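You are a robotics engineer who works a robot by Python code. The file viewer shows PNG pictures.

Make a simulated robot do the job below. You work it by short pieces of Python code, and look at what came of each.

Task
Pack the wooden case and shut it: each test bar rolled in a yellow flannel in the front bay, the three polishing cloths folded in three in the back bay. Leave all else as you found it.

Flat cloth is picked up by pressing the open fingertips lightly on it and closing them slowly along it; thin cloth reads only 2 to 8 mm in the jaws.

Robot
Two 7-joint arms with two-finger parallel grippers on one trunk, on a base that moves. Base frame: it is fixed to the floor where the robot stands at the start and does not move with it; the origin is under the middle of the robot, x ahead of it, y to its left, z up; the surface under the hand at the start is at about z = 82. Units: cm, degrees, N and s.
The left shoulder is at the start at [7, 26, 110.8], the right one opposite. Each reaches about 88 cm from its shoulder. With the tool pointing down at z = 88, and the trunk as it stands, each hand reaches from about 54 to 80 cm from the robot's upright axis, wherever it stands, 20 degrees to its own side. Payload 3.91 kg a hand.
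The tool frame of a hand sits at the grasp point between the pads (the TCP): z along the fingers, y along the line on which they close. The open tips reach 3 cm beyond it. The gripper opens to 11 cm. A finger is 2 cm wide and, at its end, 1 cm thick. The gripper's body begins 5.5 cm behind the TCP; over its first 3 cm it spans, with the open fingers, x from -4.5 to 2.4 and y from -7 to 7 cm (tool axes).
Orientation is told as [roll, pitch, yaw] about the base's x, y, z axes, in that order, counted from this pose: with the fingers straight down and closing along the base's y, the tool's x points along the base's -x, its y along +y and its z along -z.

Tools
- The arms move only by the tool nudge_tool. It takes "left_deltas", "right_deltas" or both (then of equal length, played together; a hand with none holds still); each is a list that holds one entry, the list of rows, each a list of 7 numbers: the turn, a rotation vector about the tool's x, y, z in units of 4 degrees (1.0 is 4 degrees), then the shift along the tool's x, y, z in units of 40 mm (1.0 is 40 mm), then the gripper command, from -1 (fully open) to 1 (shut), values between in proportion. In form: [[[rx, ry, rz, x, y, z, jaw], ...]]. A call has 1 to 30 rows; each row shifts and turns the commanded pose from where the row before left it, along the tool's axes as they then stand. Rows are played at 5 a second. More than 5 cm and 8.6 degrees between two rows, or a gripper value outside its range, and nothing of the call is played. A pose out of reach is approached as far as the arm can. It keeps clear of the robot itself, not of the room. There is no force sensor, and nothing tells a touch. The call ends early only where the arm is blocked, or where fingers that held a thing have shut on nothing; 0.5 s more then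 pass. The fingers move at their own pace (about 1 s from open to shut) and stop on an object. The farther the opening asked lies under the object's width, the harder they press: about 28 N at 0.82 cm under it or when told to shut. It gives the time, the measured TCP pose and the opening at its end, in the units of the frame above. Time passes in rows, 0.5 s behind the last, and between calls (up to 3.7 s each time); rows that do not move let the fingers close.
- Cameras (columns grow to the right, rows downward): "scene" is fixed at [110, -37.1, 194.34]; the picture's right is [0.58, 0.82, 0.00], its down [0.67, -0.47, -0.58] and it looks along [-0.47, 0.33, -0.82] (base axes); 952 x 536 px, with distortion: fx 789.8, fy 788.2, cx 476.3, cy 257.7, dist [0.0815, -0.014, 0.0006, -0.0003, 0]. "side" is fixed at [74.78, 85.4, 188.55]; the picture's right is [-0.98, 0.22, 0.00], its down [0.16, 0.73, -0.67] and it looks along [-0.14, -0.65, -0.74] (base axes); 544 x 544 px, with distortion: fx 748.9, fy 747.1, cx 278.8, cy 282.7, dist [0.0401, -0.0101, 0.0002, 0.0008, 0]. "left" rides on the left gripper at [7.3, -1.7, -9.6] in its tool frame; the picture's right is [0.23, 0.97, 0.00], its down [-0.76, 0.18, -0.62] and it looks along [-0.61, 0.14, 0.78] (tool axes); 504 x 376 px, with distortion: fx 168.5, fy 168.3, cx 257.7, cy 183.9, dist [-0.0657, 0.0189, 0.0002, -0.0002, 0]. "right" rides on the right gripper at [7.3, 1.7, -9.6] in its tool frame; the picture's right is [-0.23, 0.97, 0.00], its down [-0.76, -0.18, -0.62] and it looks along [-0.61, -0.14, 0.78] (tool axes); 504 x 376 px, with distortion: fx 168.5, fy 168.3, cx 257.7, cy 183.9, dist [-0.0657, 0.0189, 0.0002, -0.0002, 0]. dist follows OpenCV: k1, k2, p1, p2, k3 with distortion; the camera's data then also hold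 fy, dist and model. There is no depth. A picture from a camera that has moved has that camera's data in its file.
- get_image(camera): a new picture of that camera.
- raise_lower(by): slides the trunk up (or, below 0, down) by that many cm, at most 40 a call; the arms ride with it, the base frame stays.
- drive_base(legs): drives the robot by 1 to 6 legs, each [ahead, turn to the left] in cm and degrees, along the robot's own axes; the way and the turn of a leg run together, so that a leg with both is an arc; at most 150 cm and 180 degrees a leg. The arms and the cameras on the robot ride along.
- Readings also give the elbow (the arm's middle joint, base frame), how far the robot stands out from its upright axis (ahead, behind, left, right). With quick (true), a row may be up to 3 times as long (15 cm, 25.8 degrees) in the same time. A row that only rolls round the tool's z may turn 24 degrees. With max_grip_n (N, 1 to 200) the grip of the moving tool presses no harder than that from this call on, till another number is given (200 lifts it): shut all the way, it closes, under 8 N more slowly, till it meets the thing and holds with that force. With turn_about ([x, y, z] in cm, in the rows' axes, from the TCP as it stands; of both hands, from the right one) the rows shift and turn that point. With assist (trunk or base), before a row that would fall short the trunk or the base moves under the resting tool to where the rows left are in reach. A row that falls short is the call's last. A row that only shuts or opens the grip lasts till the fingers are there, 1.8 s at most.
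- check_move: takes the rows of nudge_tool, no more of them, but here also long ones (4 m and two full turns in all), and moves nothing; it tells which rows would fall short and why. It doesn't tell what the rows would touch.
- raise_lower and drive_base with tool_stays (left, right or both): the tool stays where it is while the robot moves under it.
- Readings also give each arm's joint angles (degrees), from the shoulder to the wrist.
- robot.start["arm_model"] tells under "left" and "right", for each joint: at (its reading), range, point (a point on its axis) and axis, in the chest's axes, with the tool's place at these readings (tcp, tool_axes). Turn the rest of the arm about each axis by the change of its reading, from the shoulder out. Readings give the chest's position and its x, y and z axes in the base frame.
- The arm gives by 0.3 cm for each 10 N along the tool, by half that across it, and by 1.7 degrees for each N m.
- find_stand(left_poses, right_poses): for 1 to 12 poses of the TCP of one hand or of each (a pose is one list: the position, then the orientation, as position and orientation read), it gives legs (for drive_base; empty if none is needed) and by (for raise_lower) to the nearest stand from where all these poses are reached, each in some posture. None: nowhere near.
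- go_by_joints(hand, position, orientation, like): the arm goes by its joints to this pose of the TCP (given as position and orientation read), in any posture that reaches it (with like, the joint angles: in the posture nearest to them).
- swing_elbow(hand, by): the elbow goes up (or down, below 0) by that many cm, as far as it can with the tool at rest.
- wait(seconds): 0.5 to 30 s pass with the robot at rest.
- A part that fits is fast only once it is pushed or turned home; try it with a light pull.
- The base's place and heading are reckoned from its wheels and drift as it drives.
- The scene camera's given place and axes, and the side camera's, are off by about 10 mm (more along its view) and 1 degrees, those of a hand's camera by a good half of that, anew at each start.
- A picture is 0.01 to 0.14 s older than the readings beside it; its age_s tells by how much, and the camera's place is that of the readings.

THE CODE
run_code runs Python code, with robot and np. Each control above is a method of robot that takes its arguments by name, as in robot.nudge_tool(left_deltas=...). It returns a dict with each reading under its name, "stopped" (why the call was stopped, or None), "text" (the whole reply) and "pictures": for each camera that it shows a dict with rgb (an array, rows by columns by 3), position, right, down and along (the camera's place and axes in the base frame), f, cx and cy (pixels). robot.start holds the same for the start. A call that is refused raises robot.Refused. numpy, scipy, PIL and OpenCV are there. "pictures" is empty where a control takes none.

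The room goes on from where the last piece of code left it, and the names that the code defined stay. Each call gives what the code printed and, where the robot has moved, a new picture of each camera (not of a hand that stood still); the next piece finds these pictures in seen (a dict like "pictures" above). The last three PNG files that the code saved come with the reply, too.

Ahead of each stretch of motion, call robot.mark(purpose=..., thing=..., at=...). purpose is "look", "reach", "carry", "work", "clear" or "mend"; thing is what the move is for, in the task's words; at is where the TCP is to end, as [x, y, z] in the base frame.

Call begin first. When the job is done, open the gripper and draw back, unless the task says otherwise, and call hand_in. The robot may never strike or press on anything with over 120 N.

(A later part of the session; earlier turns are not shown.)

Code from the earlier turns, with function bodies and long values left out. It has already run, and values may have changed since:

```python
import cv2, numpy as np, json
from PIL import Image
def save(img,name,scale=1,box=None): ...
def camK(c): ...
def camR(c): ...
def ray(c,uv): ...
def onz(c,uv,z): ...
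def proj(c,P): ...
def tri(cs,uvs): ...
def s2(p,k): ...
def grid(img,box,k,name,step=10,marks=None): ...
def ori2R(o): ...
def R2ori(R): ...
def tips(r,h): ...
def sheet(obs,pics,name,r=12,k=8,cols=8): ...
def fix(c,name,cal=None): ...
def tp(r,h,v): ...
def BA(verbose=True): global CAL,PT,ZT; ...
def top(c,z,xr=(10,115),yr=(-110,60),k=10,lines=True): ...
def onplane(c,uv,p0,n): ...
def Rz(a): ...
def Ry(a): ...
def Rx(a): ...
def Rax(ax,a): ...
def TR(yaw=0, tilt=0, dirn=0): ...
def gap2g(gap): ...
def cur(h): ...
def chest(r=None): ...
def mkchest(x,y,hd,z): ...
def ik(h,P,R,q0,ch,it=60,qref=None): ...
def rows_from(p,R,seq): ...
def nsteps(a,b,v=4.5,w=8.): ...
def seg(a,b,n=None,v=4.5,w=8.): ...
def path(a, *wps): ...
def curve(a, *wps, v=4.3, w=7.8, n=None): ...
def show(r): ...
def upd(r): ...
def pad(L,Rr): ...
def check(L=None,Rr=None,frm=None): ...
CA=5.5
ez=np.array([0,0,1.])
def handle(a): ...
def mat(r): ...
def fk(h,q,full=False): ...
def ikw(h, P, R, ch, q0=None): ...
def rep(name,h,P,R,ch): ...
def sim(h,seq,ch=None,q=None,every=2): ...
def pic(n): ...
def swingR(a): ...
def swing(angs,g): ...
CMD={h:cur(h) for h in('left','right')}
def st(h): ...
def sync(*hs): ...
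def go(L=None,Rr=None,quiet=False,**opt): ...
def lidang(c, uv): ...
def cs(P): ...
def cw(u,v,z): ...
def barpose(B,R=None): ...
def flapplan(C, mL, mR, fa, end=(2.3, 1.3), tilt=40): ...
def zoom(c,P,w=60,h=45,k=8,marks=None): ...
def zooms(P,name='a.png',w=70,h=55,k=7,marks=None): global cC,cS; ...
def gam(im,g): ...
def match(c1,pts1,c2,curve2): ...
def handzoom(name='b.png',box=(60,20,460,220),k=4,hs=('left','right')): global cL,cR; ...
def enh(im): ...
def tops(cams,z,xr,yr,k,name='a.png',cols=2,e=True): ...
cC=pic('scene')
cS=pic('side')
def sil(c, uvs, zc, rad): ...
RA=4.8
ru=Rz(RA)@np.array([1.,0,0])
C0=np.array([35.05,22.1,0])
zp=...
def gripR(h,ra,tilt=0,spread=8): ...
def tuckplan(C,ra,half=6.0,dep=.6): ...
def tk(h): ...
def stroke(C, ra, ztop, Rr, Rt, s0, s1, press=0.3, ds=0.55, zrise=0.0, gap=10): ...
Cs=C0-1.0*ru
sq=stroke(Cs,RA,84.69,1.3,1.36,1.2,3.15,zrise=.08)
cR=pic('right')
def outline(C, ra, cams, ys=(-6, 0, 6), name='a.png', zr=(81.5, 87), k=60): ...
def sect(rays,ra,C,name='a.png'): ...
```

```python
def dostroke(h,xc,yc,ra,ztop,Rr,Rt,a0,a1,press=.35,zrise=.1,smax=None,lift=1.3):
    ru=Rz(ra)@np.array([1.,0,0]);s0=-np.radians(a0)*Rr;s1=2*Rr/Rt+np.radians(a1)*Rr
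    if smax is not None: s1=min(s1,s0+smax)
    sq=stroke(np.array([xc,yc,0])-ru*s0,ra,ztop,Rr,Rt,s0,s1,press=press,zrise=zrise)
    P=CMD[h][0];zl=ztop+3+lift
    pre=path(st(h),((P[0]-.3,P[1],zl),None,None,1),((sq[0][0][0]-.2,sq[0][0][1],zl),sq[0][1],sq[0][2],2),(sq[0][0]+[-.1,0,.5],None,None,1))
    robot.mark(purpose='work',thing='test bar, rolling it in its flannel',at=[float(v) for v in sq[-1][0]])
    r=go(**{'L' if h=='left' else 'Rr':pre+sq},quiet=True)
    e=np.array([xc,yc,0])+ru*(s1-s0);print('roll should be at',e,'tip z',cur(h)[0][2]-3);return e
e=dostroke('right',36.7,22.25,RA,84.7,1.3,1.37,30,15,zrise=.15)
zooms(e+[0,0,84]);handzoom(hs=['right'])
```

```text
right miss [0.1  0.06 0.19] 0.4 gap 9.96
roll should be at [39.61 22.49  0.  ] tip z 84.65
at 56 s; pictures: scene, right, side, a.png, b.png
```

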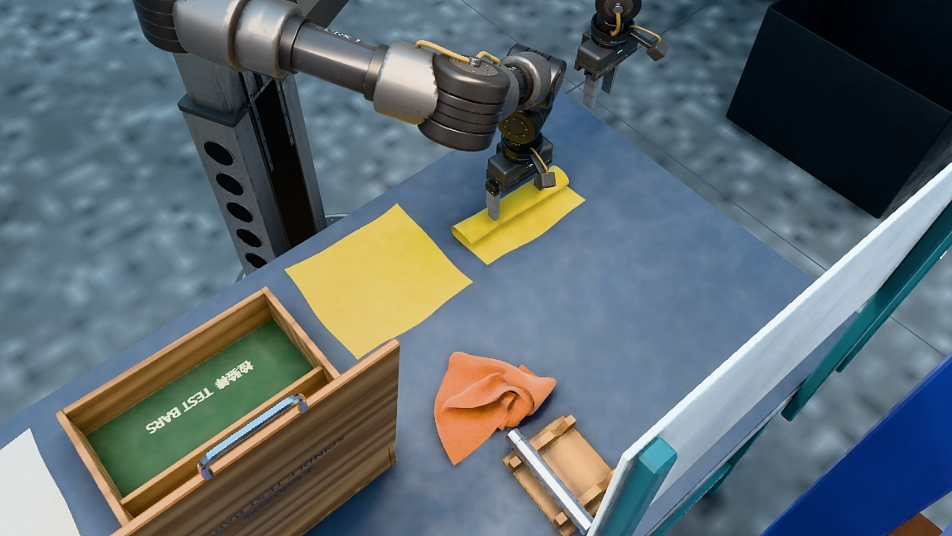

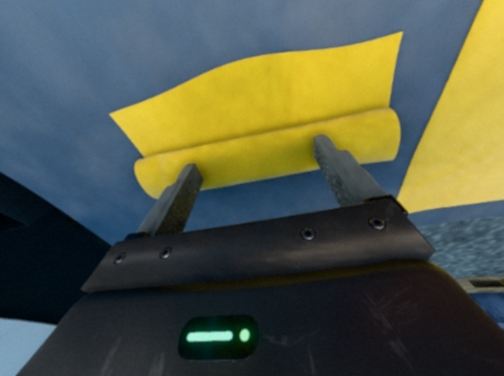

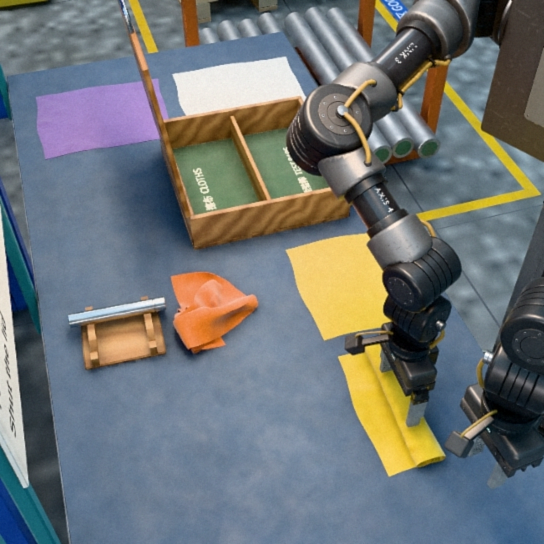

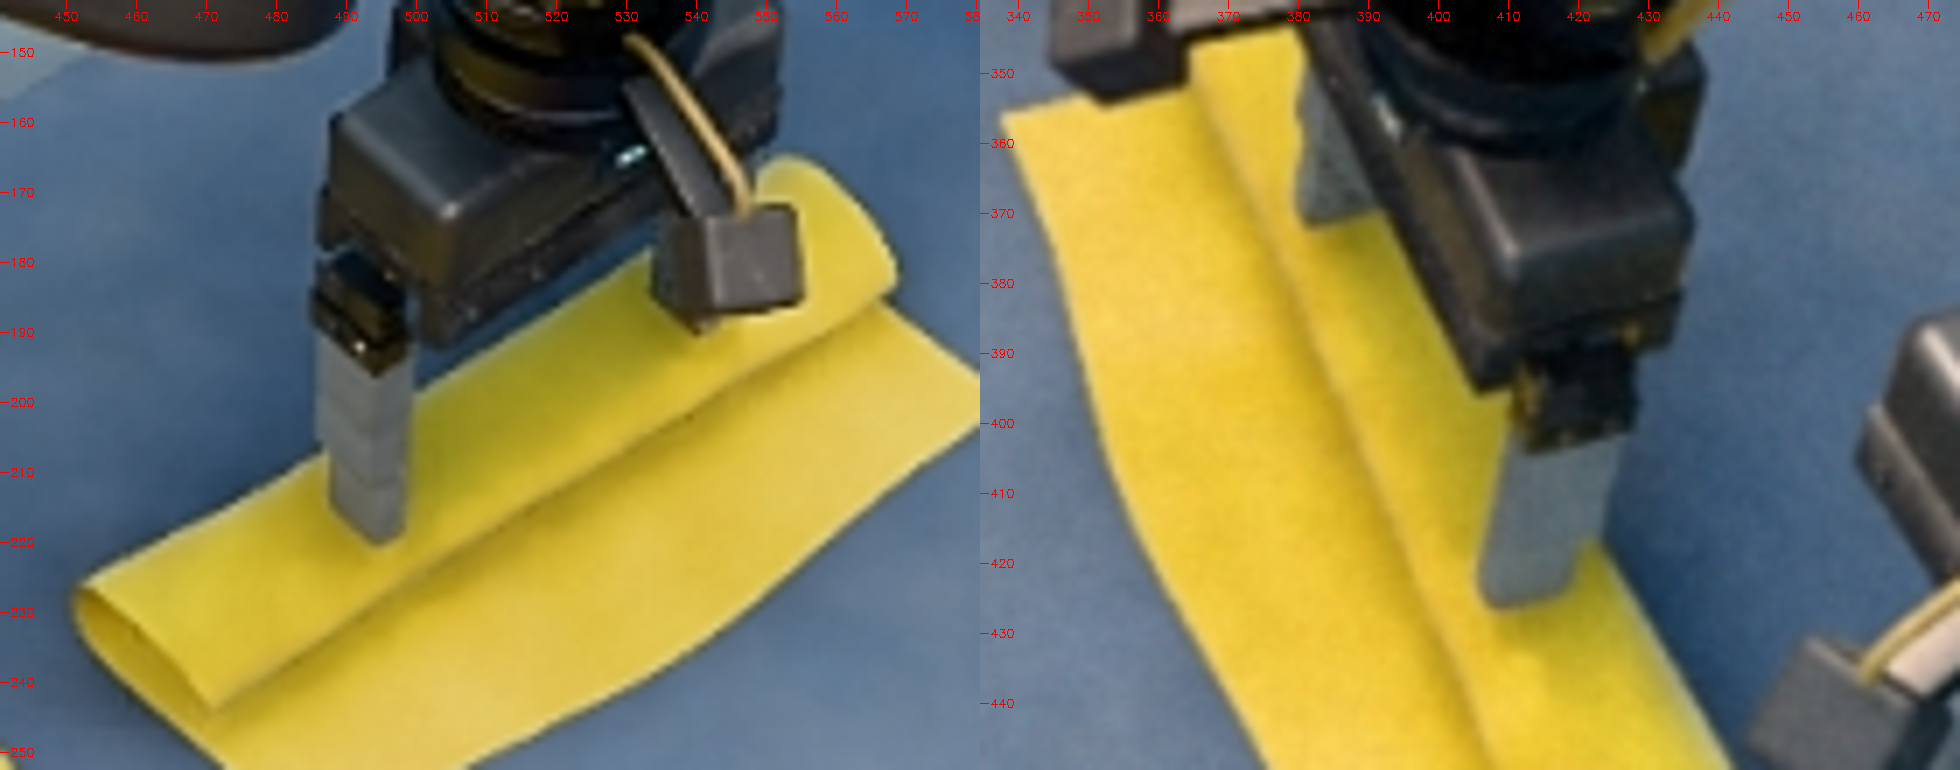

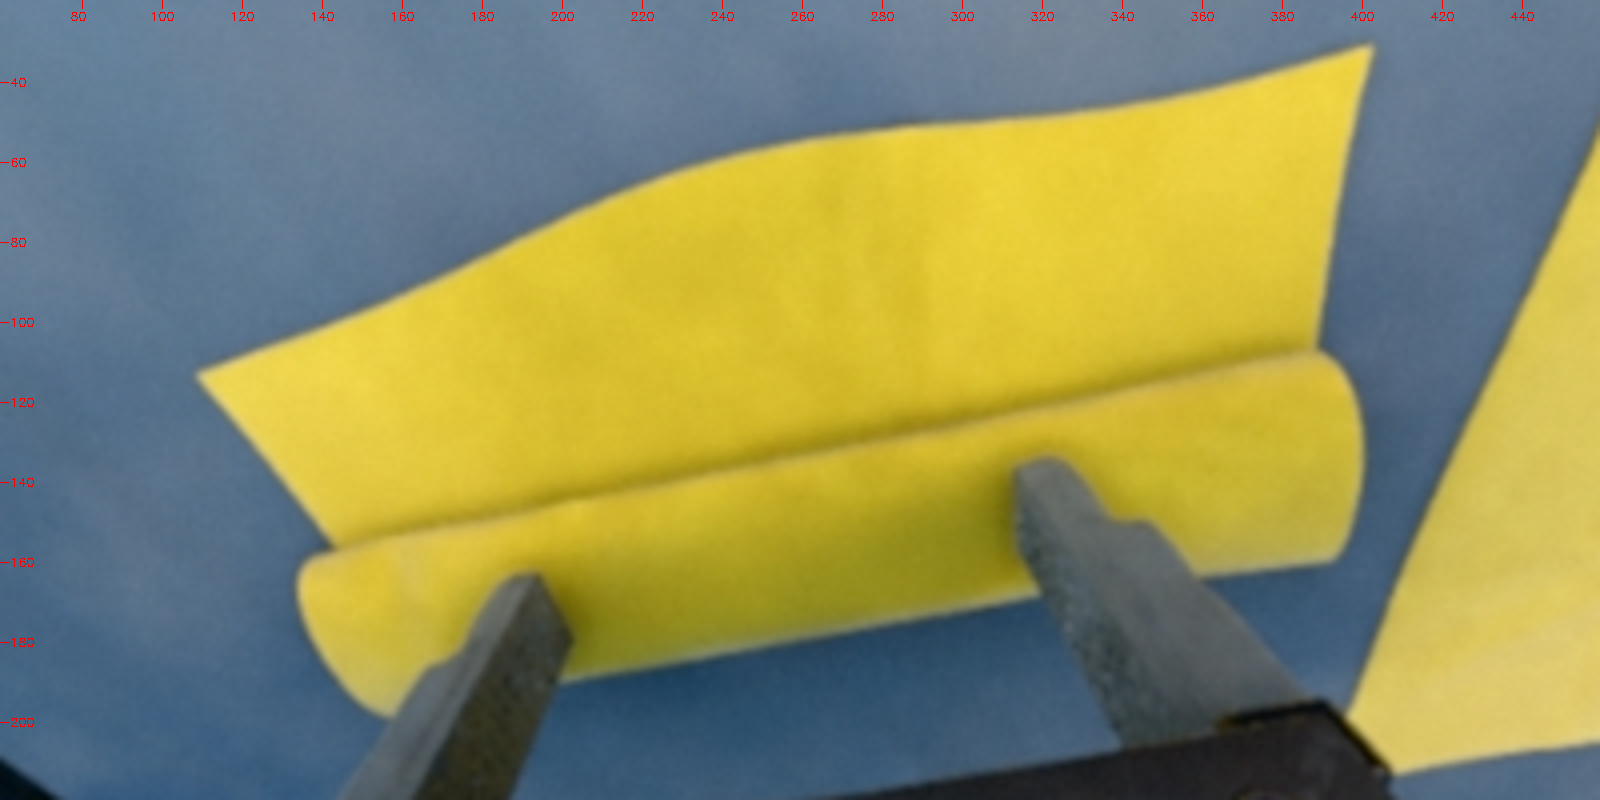

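```python
def sect(rays,ra,C,name='a.png',k=90,circ=None):
    ru=Rz(ra)@np.array([1.,0,0]);rv=Rz(ra)@np.array([0,1.,0]);im=np.full((7*k,12*k,3),255,'u1')
    T=lambda u,z:(int((u-C[0]+6)*k),int((88-z)*k))
    for x in range(int(C[0])-6,int(C[0])+7): cv2.line(im,T(x,81),T(x,88),(220,220,220),1);cv2.putText(im,str(x),T(x,81.2),0,.5,(0,0,0),1)
    for z in range(81,89): cv2.line(im,T(C[0]-6,z),T(C[0]+6,z),(220,220,220) if z!=82 else (0,0,0),1);cv2.putText(im,str(z),T(C[0]-6,z),0,.5,(0,0,0),1)
    for (c,uvs,col) in rays:
        p=np.array(c['position'])
        for d in ray(c,uvs):
            q=[p+d*((z-p[2])/d[2]) for z in(81,88)];u=[(x-C)@ru+C[0] for x in q];cv2.line(im,T(u[0],81),T(u[1],88),col,1,cv2.LINE_AA)
    if circ: cv2.circle(im,T(circ[0],circ[1]),int(circ[2]*k),(0,0,0),1,cv2.LINE_AA)
    Image.fromarray(im).save(name)
cR=pic('right')
sect([(cR,[(205,189),(260,179),(315,169),(205,144),(260,134.5),(315,122.5)],(255,0,0)),(cC,[(470,216),(485,208),(510,193),(530,179.5),(490,231),(515,215),(540,199.5)],(0,0,255)),(cS,[(427,422),(435,436),(380,380),(389,400),(398,420)],(0,160,0))],RA,e,circ=(e[0],83.4,1.25))
print(onz(cR,[(108,113),(200,74),(260,55),(330,47),(403,30)],82.1))
```

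```text
[[46.33 34.58 82.1 ]
 [47.66 25.53 82.1 ]
 [48.09 20.88 82.1 ]
 [47.85 15.95 82.1 ]
 [48.07 11.16 82.1 ]]
at 60 s; pictures: a.png
```

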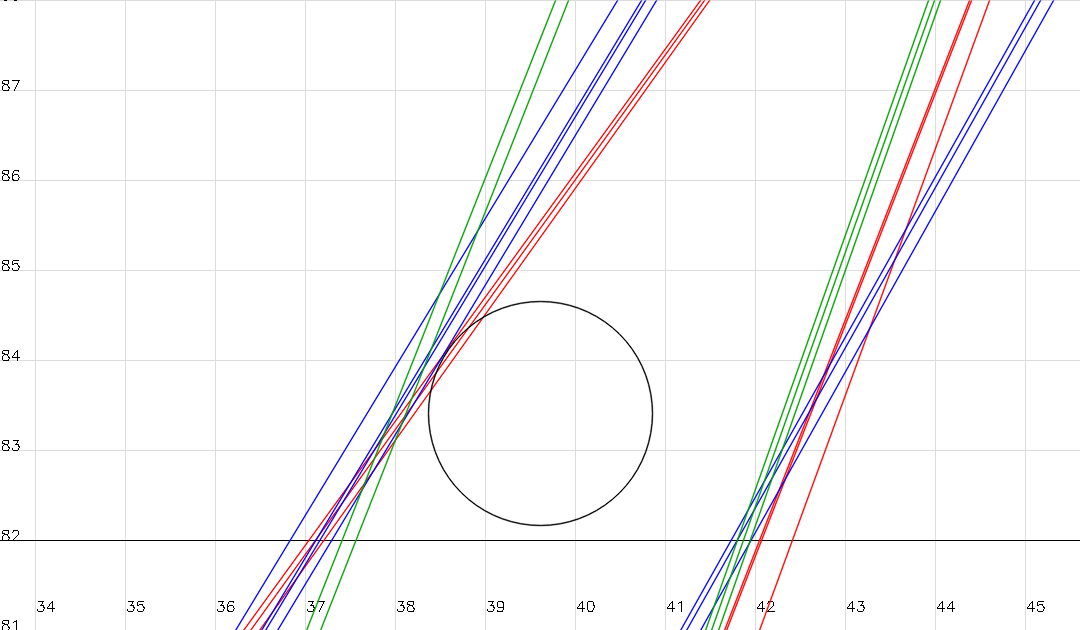

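```python
e=dostroke('right',39.75,22.5,RA,84.75,1.32,1.4,40,25,zrise=.05)
zooms(e+[0,0,84]);handzoom(hs=['right'])
```

```text
right miss [-0.02  0.06  0.41] 0.2 gap 9.96
roll should be at [43.12 22.78  0.  ] tip z 84.74
at 63 s; pictures: scene, right, side, a.png, b.png
```

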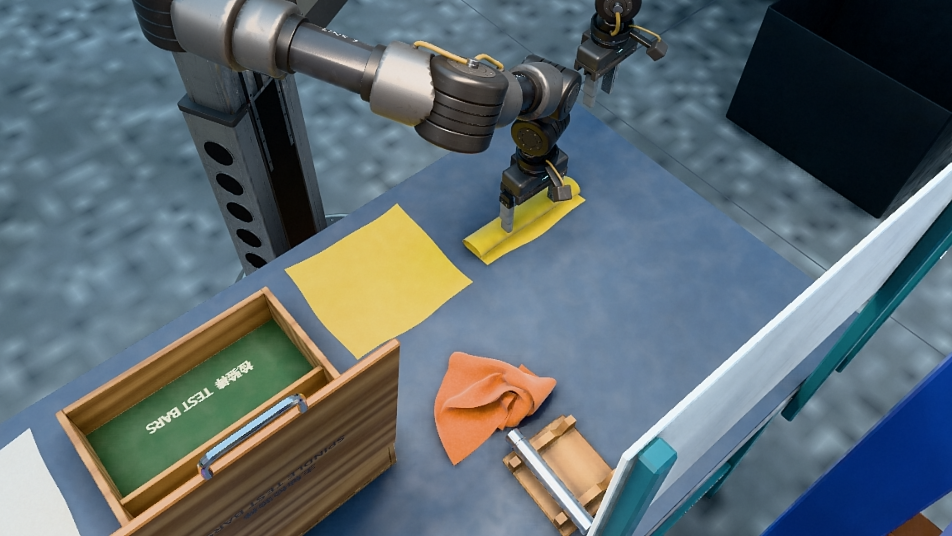

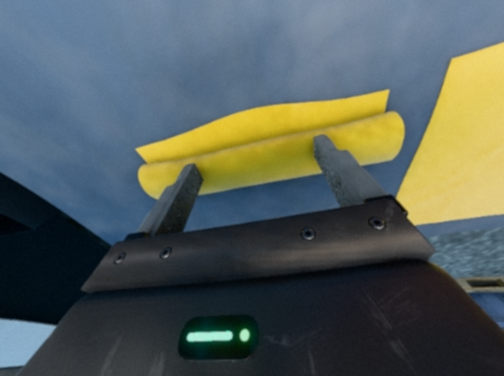

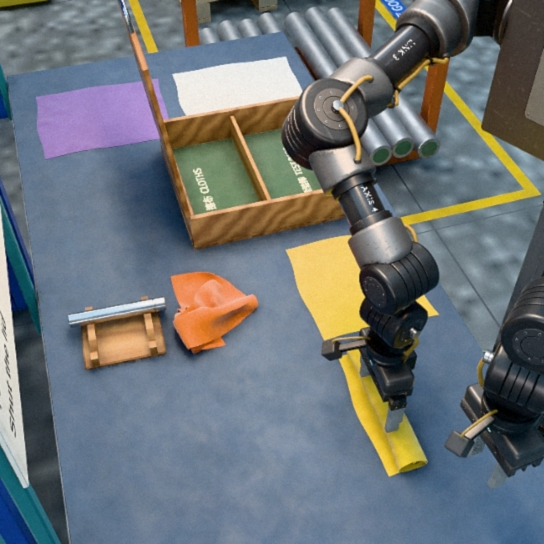

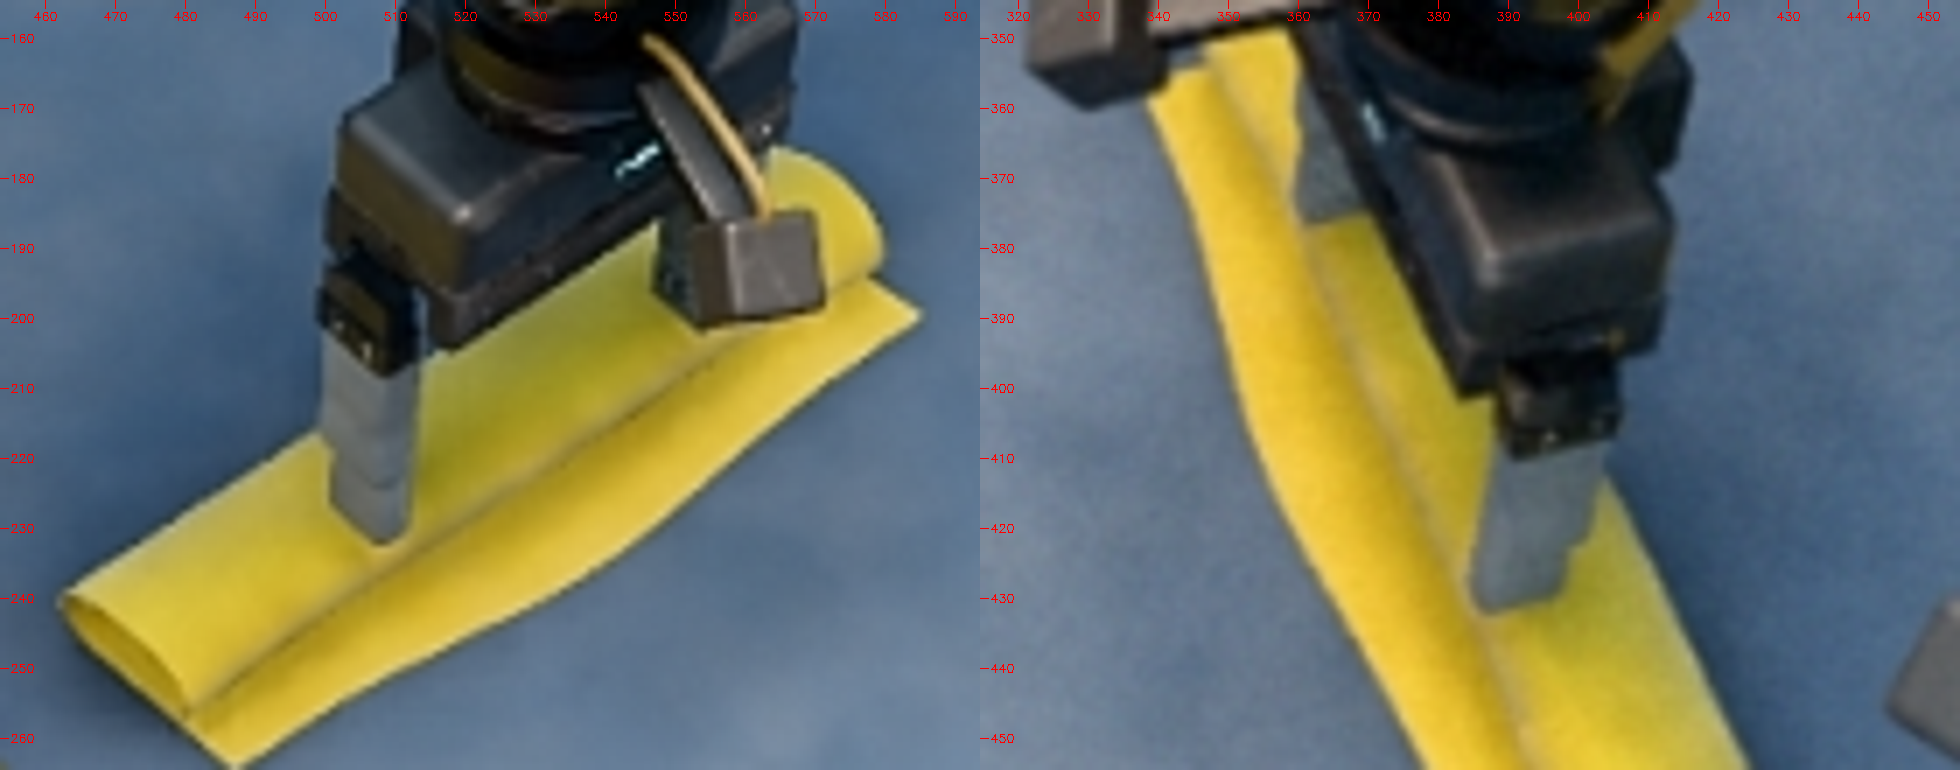

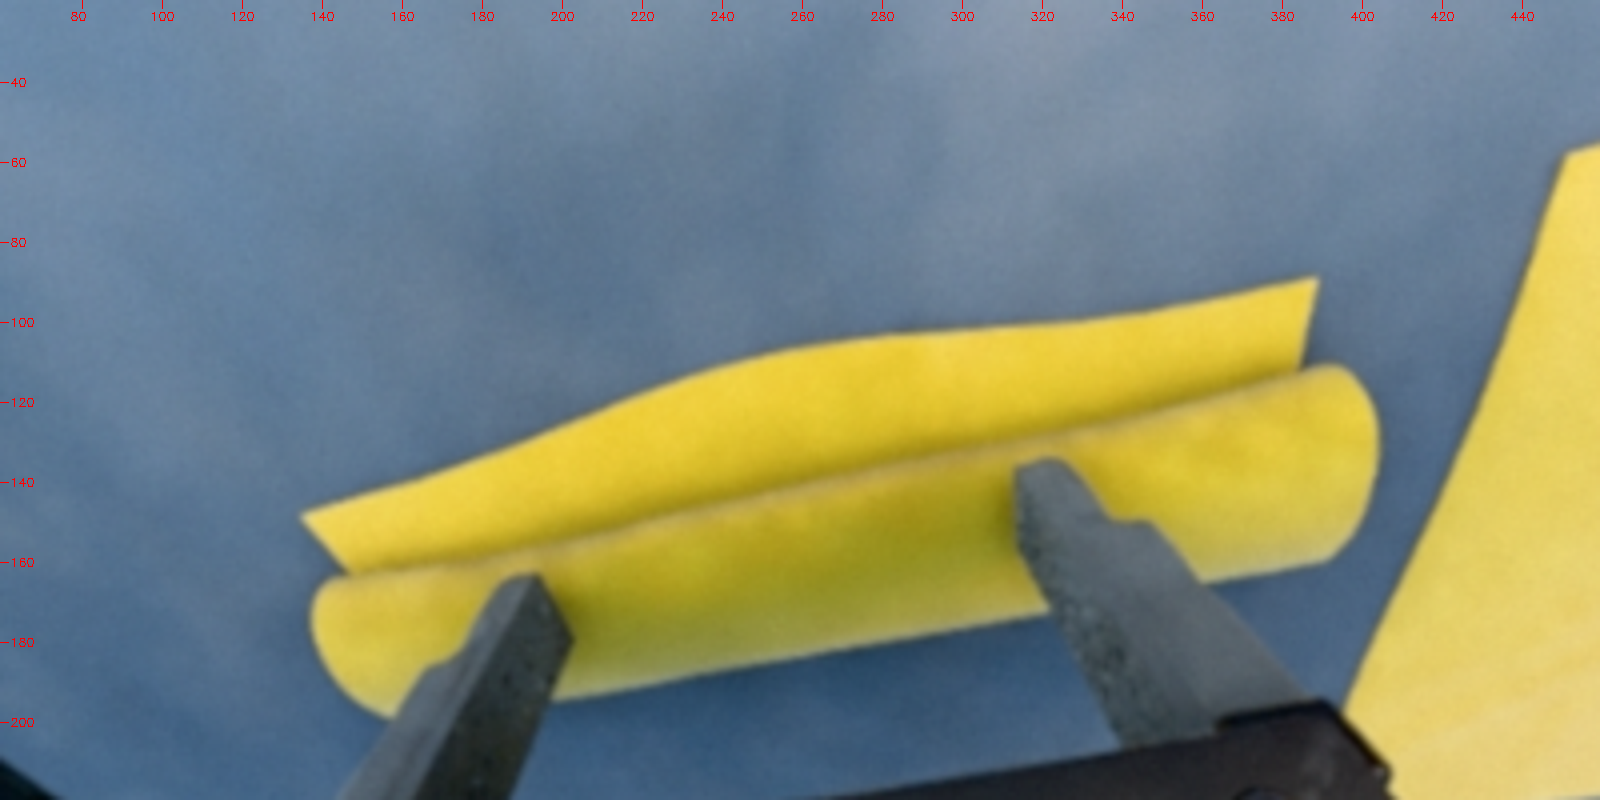

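```python
cR=pic('right')
sect([(cR,[(205,193.5),(260,184),(315,173),(205,155),(260,141.5),(310,130)],(255,0,0)),(cC,[(480,227.5),(495,219),(520,204),(540,191),(495,244),(520,229),(545,212)],(0,0,255)),(cS,[(408,420),(416,436),(366,391),(375,409),(384,428)],(0,160,0))],RA,e,circ=(e[0],83.45,1.25),name='c.png')
print(onz(cR,[(135,148),(200,126),(260,106),(330,99.5),(389,88.5)],82.1))
```

```text
[[46.35 34.62 82.1 ]
 [47.36 27.32 82.1 ]
 [48.2  21.73 82.1 ]
 [47.91 15.94 82.1 ]
 [48.14 11.23 82.1 ]]
at 63 s; pictures: c.png
```

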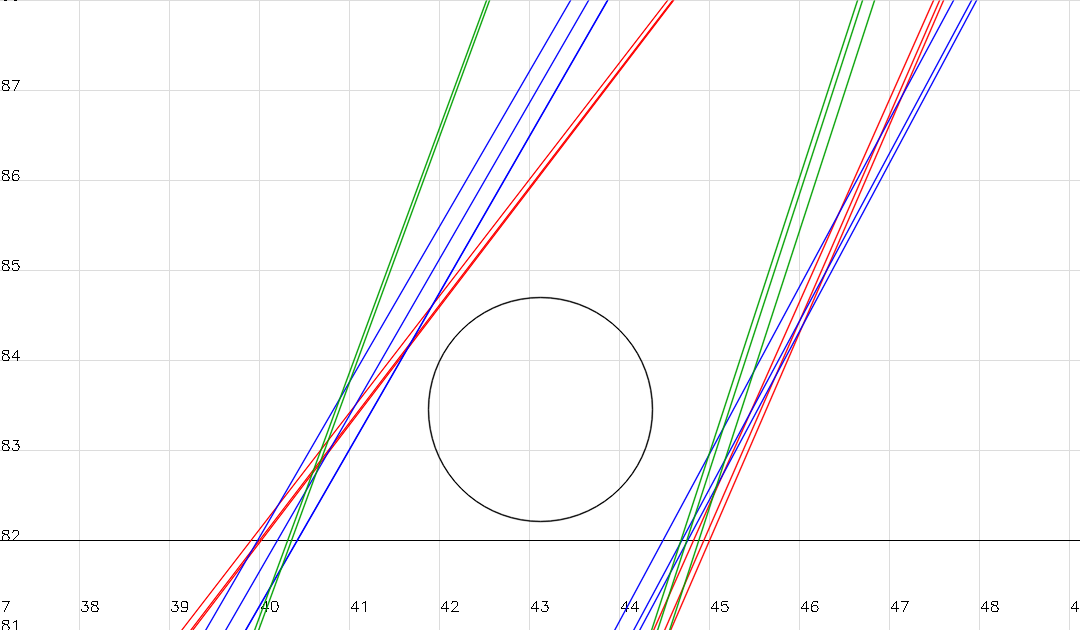

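```python
e=dostroke('right',43.2,22.8,RA,84.85,1.35,1.42,42,32,zrise=.05,lift=1.5)
zooms(e+[0,0,84]);handzoom(hs=['right'])
```

```text
right miss [0.03 0.08 0.44] 0.2 gap 9.96
roll should be at [46.83 23.11  0.  ] tip z 84.79
at 65 s; pictures: scene, right, side, a.png, b.png
```

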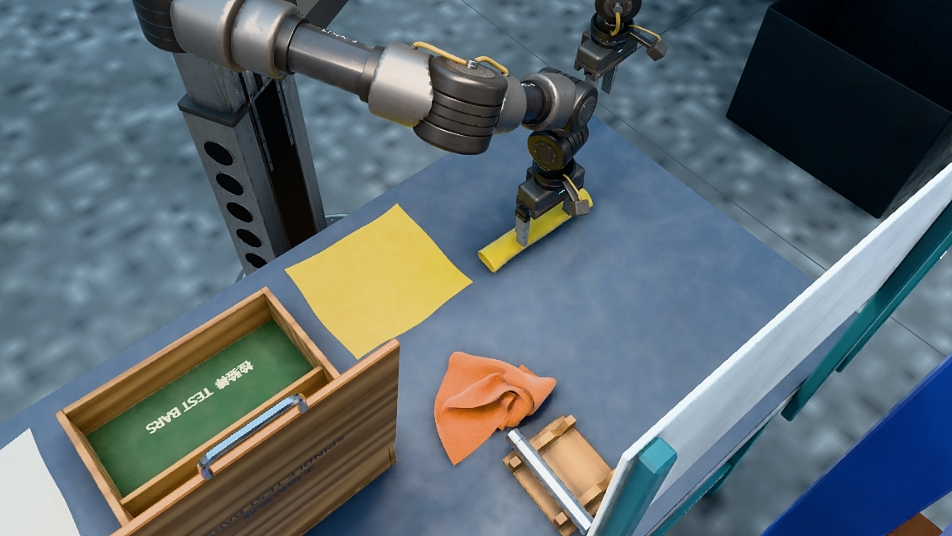

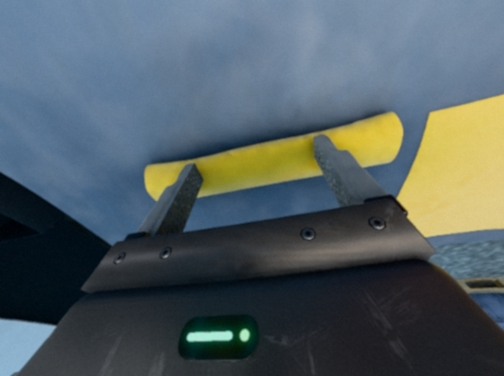

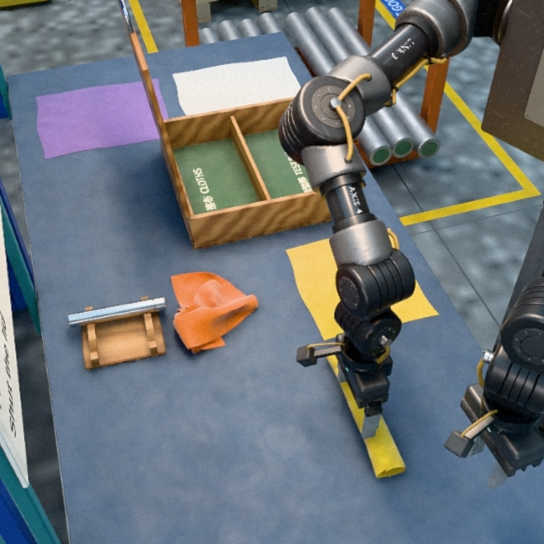

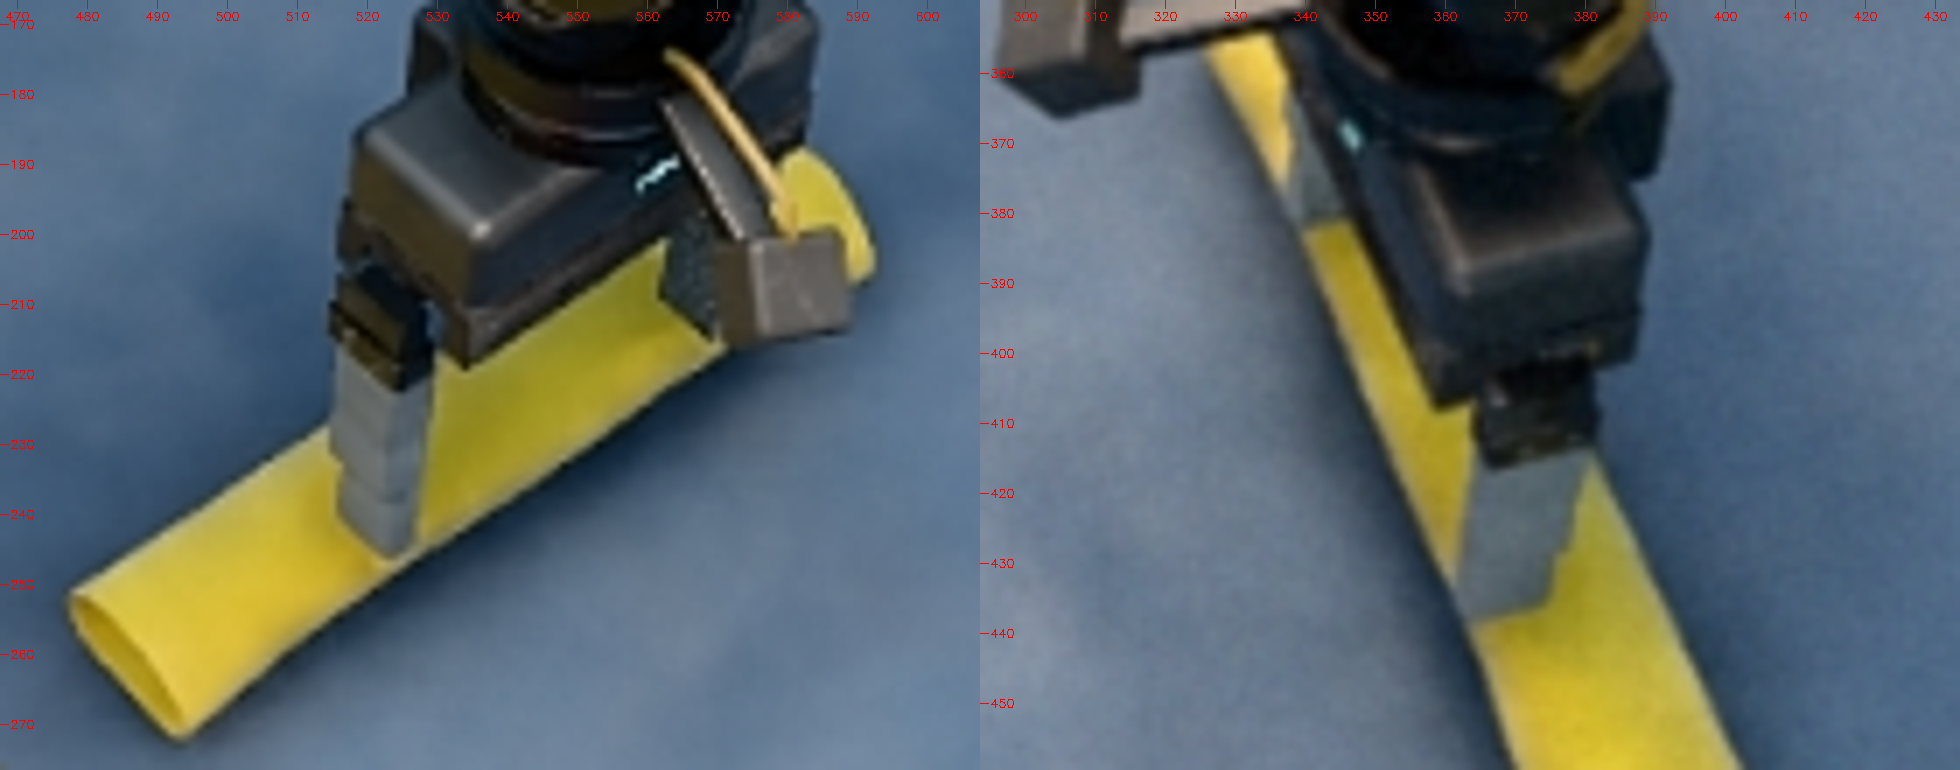

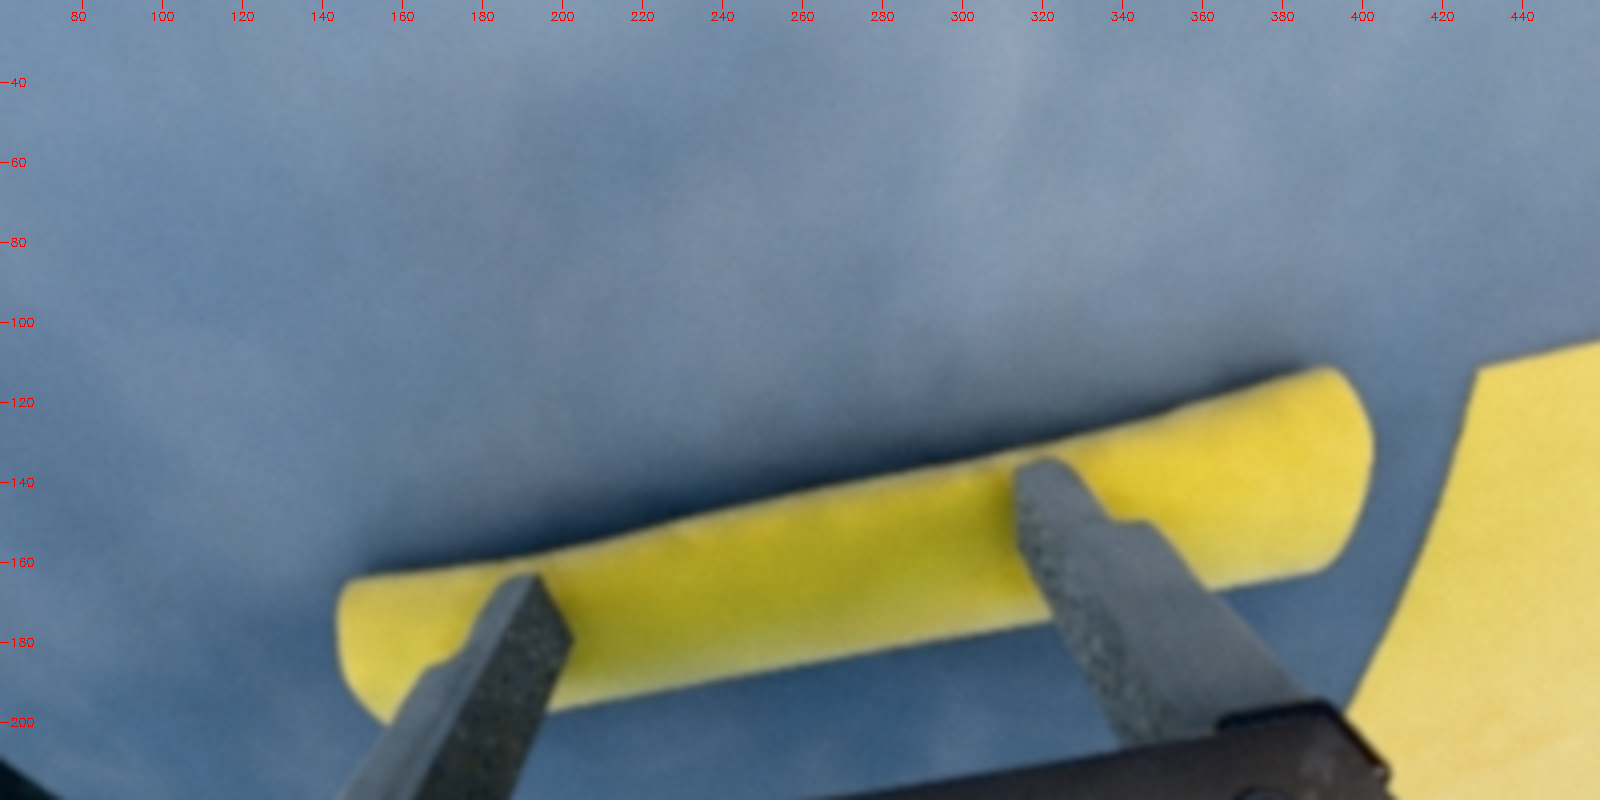

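```python
Rg=TR(RA-90);PG=np.array([47.0,23.1,85.55])
Rs=path(st('right'),(CMD['right'][0]+[0,0,2.2],None,None,1))
Rs+=curve(Rs[-1],(PG+[.2,0,4.8],TR(RA-135),gap2g(8)),(PG+[0,0,4],Rg,gap2g(6.4)),w=8.4)
def rollpose(u,v,zc,t): 
    R=TR(CA-90,t,CA);return cw(u,v,zc)-2.05*R[:,2],R
def carry(a,u1,u0,v=-16.3,zf=82.85):
    up=a[0]+[0,0,7]
    s=path(a,(a[0]+[0,0,1.5],None,None,1))
    s+=curve(s[-1],(up+[0,-1.5,0],a[1],1),(cw(u0,2,99.5),TR(CA-90,8,CA),1),(rollpose(u0,v+2.5,97,14)[0],TR(CA-90,14,CA),1),(*rollpose(u0,v,zf+5.6,15),1))
    l=[(*rollpose(u0-(u0-u1)*a_,v,zf+z,t),1) for a_,z,t in((0,4.6,15),(.2,3.7,13),(.5,2.8,9),(.8,2.0,4),(1,1.45,0))]
    return s,l
cs1,ls1=carry((PG,Rg,1),5.8,8.8)
check(None,Rs+[(PG,Rg,1)]+cs1+ls1);sim('right',Rs+[(PG,Rg,1)]+cs1+ls1,every=4)
robot.mark(purpose='reach',thing='first rolled test bar',at=[float(v) for v in PG])
r=go(None,Rs,quiet=True)
zooms(e+[0,0,84]);handzoom(hs=['right'])
```

```text
right hand would fall short: row 13, 14, 15, 16, 17 (row 13: joint 3, 4 at its end (1 is at the shoulder); short by 8.3 cm and 2.0 degrees; another posture of the arm reaches the last pose; with assist the robot looks for a place from which the rows are in reach)
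1 [48.48 23.24 89.55] err 0.0 m 22 [  86    3 -117   78  -62    2   14] [ 51.   3. 127.]
5 [47.39 23.11 90.29] err 0.0 m 21 [  87    3 -117   81  -63    2  -16] [ 51.   3. 128.]
9 [47.07 23.1  90.18] err 0.0 m 21 [  87    3 -117   81  -63    1  -49] [ 51.   3. 128.]
13 [47.   23.1  85.55] err 0.0 m 22 [  81    2 -117   75  -62   -2  -78] [ 51.   3. 123.]
17 [46.73 15.76 95.41] err 0.0 m 20 [  95   13 -118  104  -64   -3  -63] [ 55.  -3. 133.]
21 [45.69 -0.33 98.38] err 0.0 m 9 [ 102   33 -124  135  -66  -15  -56] [ 57. -16. 136.]
23 [45.25 -8.49 99.09] err 1.8 m 1 [ 105   45 -129  143  -67  -22  -59] [ 57. -24. 136.]
24 [ 45.08 -12.58  99.31] err 4.6 m 1 [ 106   53 -132  143  -69  -24  -63] [ 56. -29. 136.]
25 [ 44.96 -16.68  99.46] err 6.4 m 1 [ 108   63 -133  143  -72  -26  -71] [ 53. -36. 135.]
26 [ 44.93 -20.78  99.5 ] err 6.7 m 1 [ 110   76 -132  143  -76  -25  -81] [ 49. -43. 133.]
27 [ 45.07 -24.88  99.47] err 5.8 m 1 [ 103   90 -120  143  -81  -24  -93] [ 43. -48. 130.]
28 [ 45.34 -28.98  99.39] err 3.3 m 1 [  85  100 -103  143  -76  -24 -108] [ 37. -52. 130.]
29 [ 45.67 -33.06  99.24] err 0.0 m 2 [  74  109  -97  142  -65  -24 -125] [ 32. -54. 133.]
33 [ 46.15 -38.64  89.43] err 0.0 m 18 [  59  107 -117  125  -20  -28 -154] [ 33. -54. 134.]
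37 [ 43.69 -38.87  86.35] err 0.0 m 25 [  40   99 -100  119  -32  -18 -144] [ 38. -51. 132.]
right miss [0.01 0.   0.  ] 0.2 gap 6.37
at 68 s; pictures: scene, right, side, a.png, b.png
```

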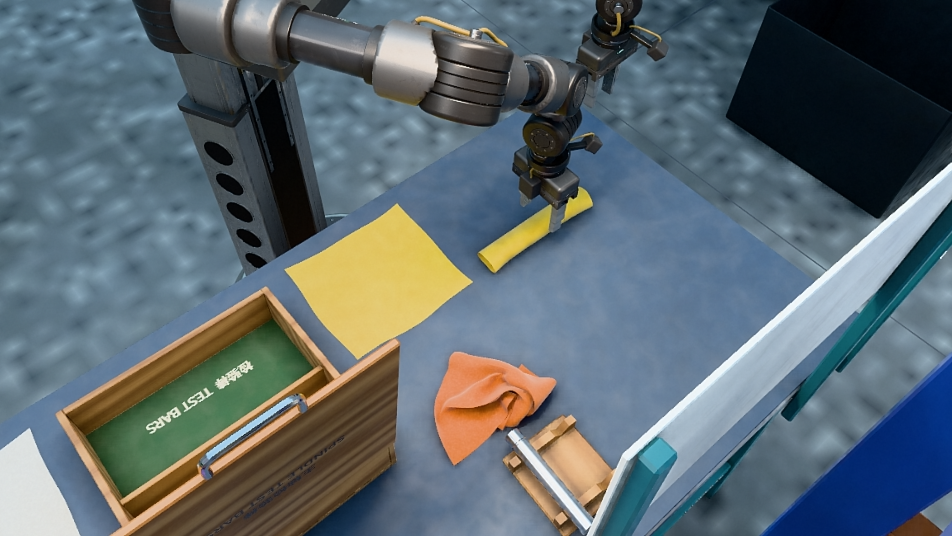

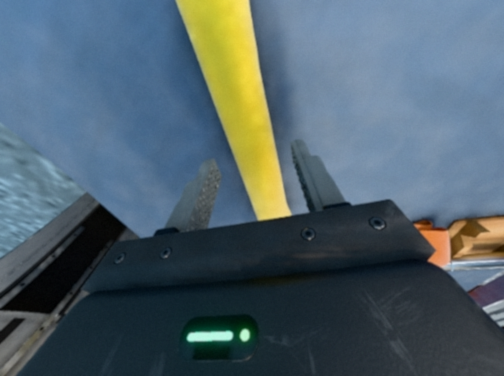

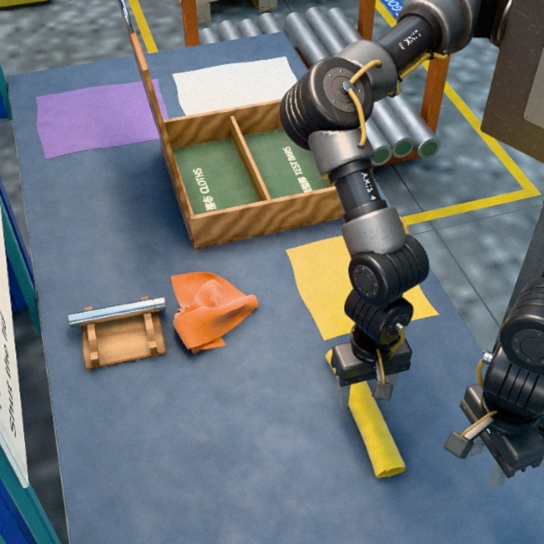

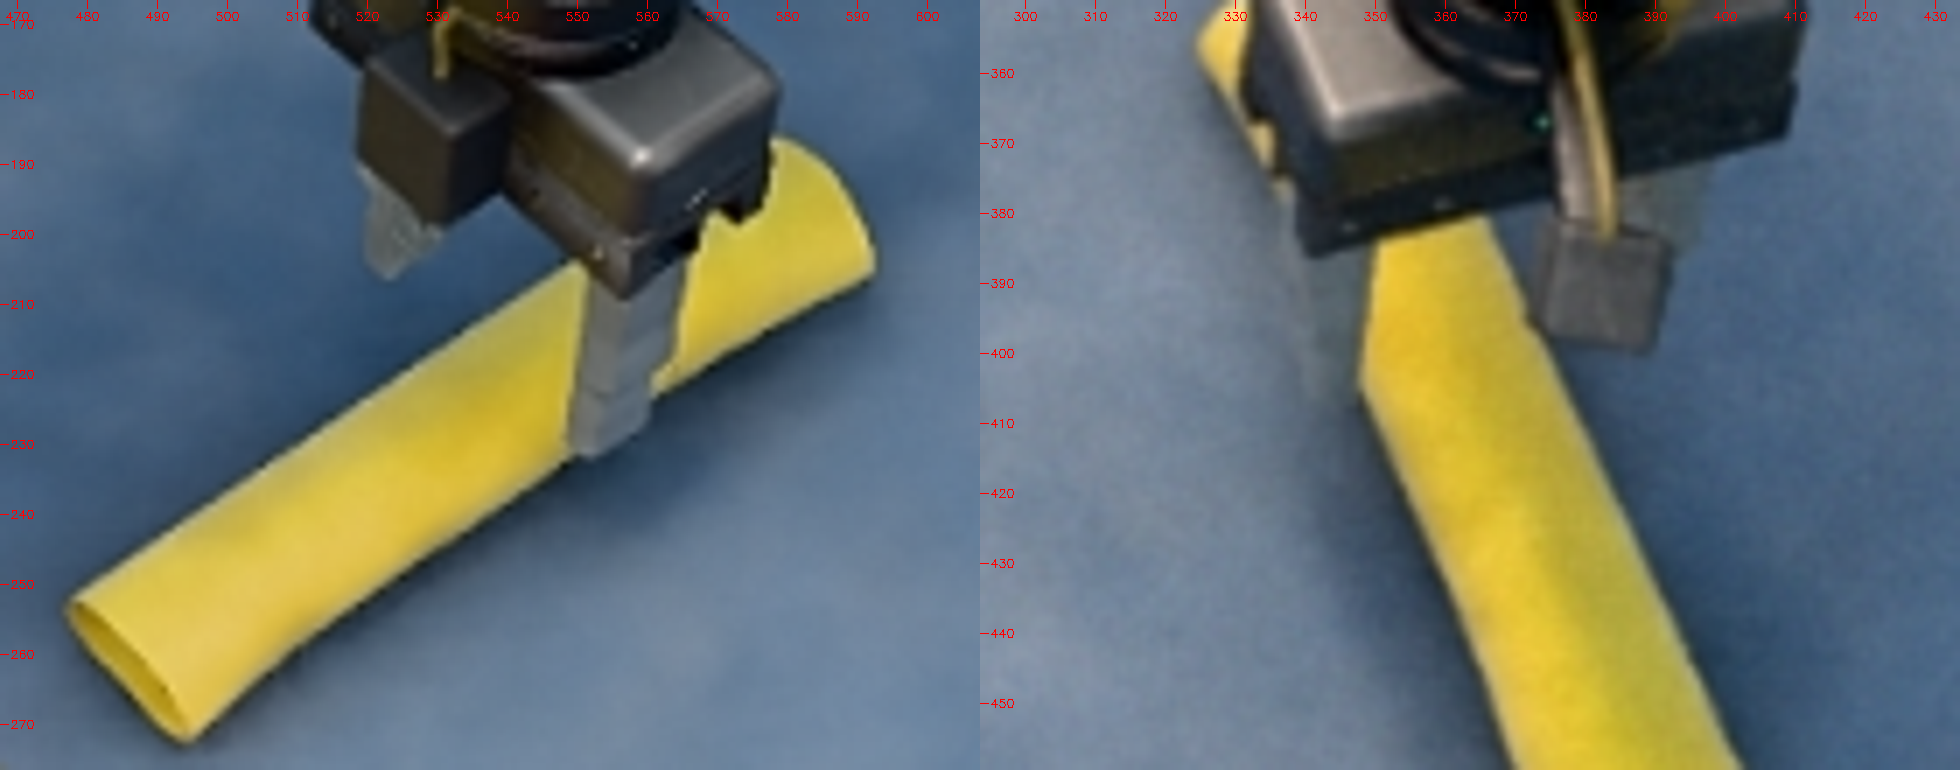

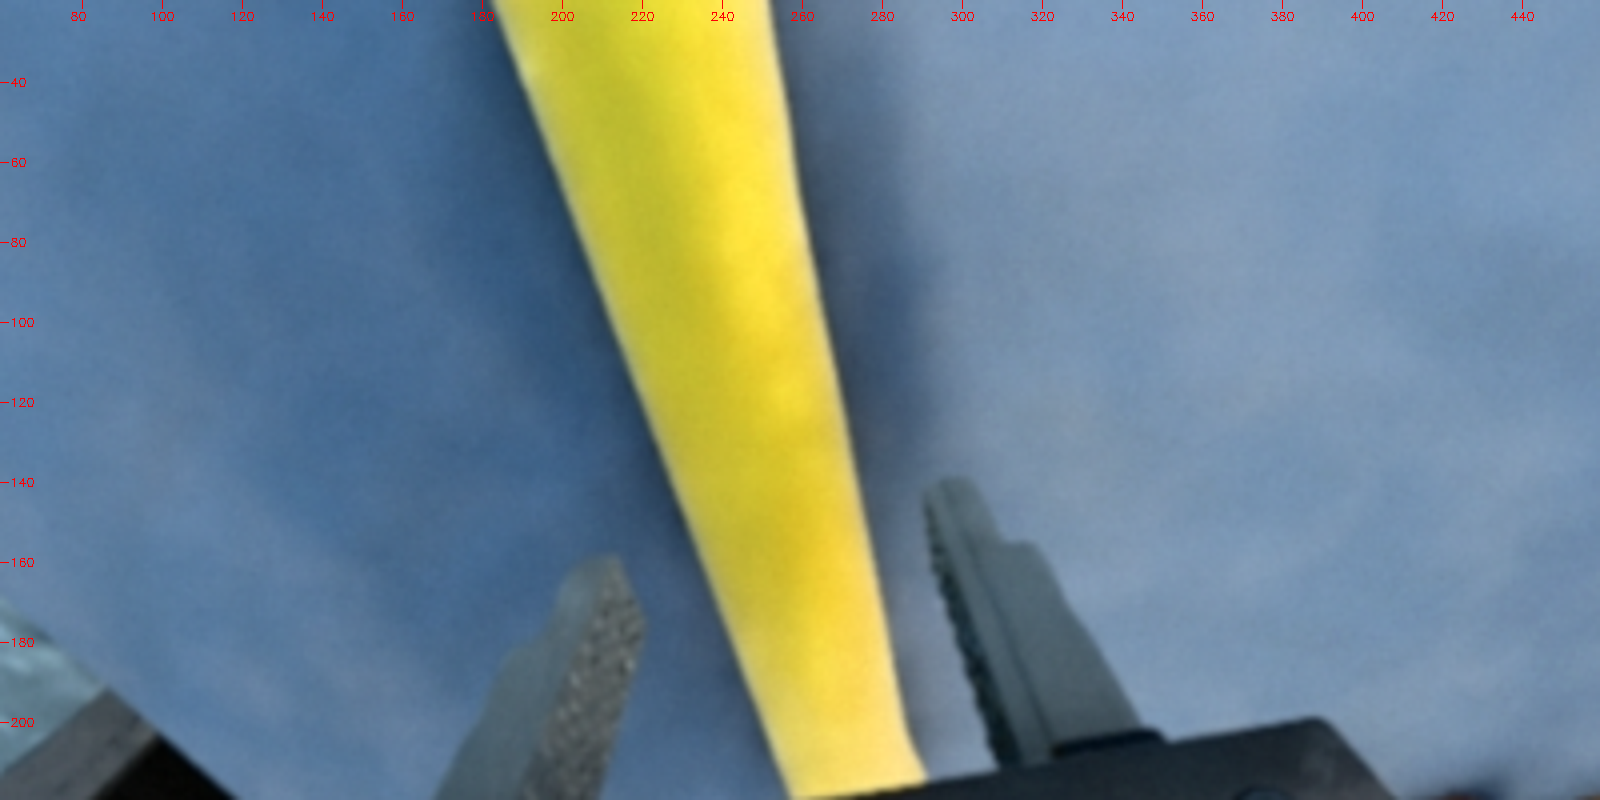

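```python
cR=pic('right')
print(onz(cR,[(198,60),(256.5,60),(220,120),(268,120),(242,180),(281,180)],83.6))
def carry(a,u1,u0,v=-16.3,zf=82.85,via=((57,-2,99),(58,-24,99))):
    s=path(a,(a[0]+[0,0,1.5],None,None,1))
    s+=curve(s[-1],(a[0]+[1.5,-2,7],a[1],1),*[(p,TR(CA-90,5,CA),1) for p in via],(rollpose(u0+1.5,v+1,97,12)[0],TR(CA-90,12,CA),1),(*rollpose(u0,v,zf+5.6,15),1))
    l=[(*rollpose(u0-(u0-u1)*a_,v,zf+z,t),1) for a_,z,t in((0,4.6,15),(.2,3.7,13),(.5,2.8,9),(.8,2.0,4),(1,1.45,0))]
    return s,l
cs1,ls1=carry((PG,Rg,1),5.8,8.8)
check(None,[(PG,Rg,1)]+cs1+ls1);sim('right',[(PG,Rg,1)]+cs1+ls1,every=3)
cC=pic('scene');cS=pic('side')
print('floor',*tri([cC,cS],[(244,366),(289,150)]))
tops([cC,cS],82.8,(34,58),(-58,-20),22,e=False)
```

```text
[[44.13 30.53 83.6 ]
 [48.45 29.81 83.6 ]
 [44.51 25.9  83.6 ]
 [48.76 25.22 83.6 ]
 [45.05 18.98 83.6 ]
 [49.43 18.3  83.6 ]]
every row is in reach
1 [47.   23.1  85.55] err 0.0 m 24 [  84    1 -122   77  -58    1  -75] [ 51.   4. 125.]
4 [49.48 19.41 93.89] err 0.0 m 20 [  92   10 -117   91  -64    1  -72] [ 54.  -1. 131.]
7 [54.42  8.46 97.84] err 0.0 m 20 [ 100   27 -120  107  -64   -2  -75] [ 57. -12. 135.]
10 [57.14 -3.82 99.  ] err 0.0 m 17 [ 103   47 -122  118  -67   -7  -85] [ 57. -25. 135.]
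13 [ 57.85 -16.51  99.  ] err 0.0 m 13 [ 104   69 -121  122  -71  -10 -102] [ 52. -39. 133.]
16 [ 56.11 -28.78  99.  ] err 0.0 m 7 [  98   92 -109  124  -77  -13 -122] [ 42. -49. 130.]
19 [ 47.33 -37.76  98.71] err 0.0 m 10 [  71  115  -97  134  -56  -19 -140] [ 28. -55. 135.]
22 [ 46.15 -38.64  89.43] err 0.0 m 18 [  59  107 -117  125  -21  -28 -154] [ 33. -54. 134.]
25 [ 44.15 -38.83  86.9 ] err 0.0 m 23 [  42  101 -104  121  -27  -22 -146] [ 38. -52. 133.]
26 [ 43.69 -38.87  86.35] err 0.0 m 25 [  40   99 -100  119  -32  -18 -144] [ 38. -51. 132.]
floor [ 48.12 -32.28  93.4 ] [0.98 0.98]
at 68 s; pictures: scene, side, a.png
```

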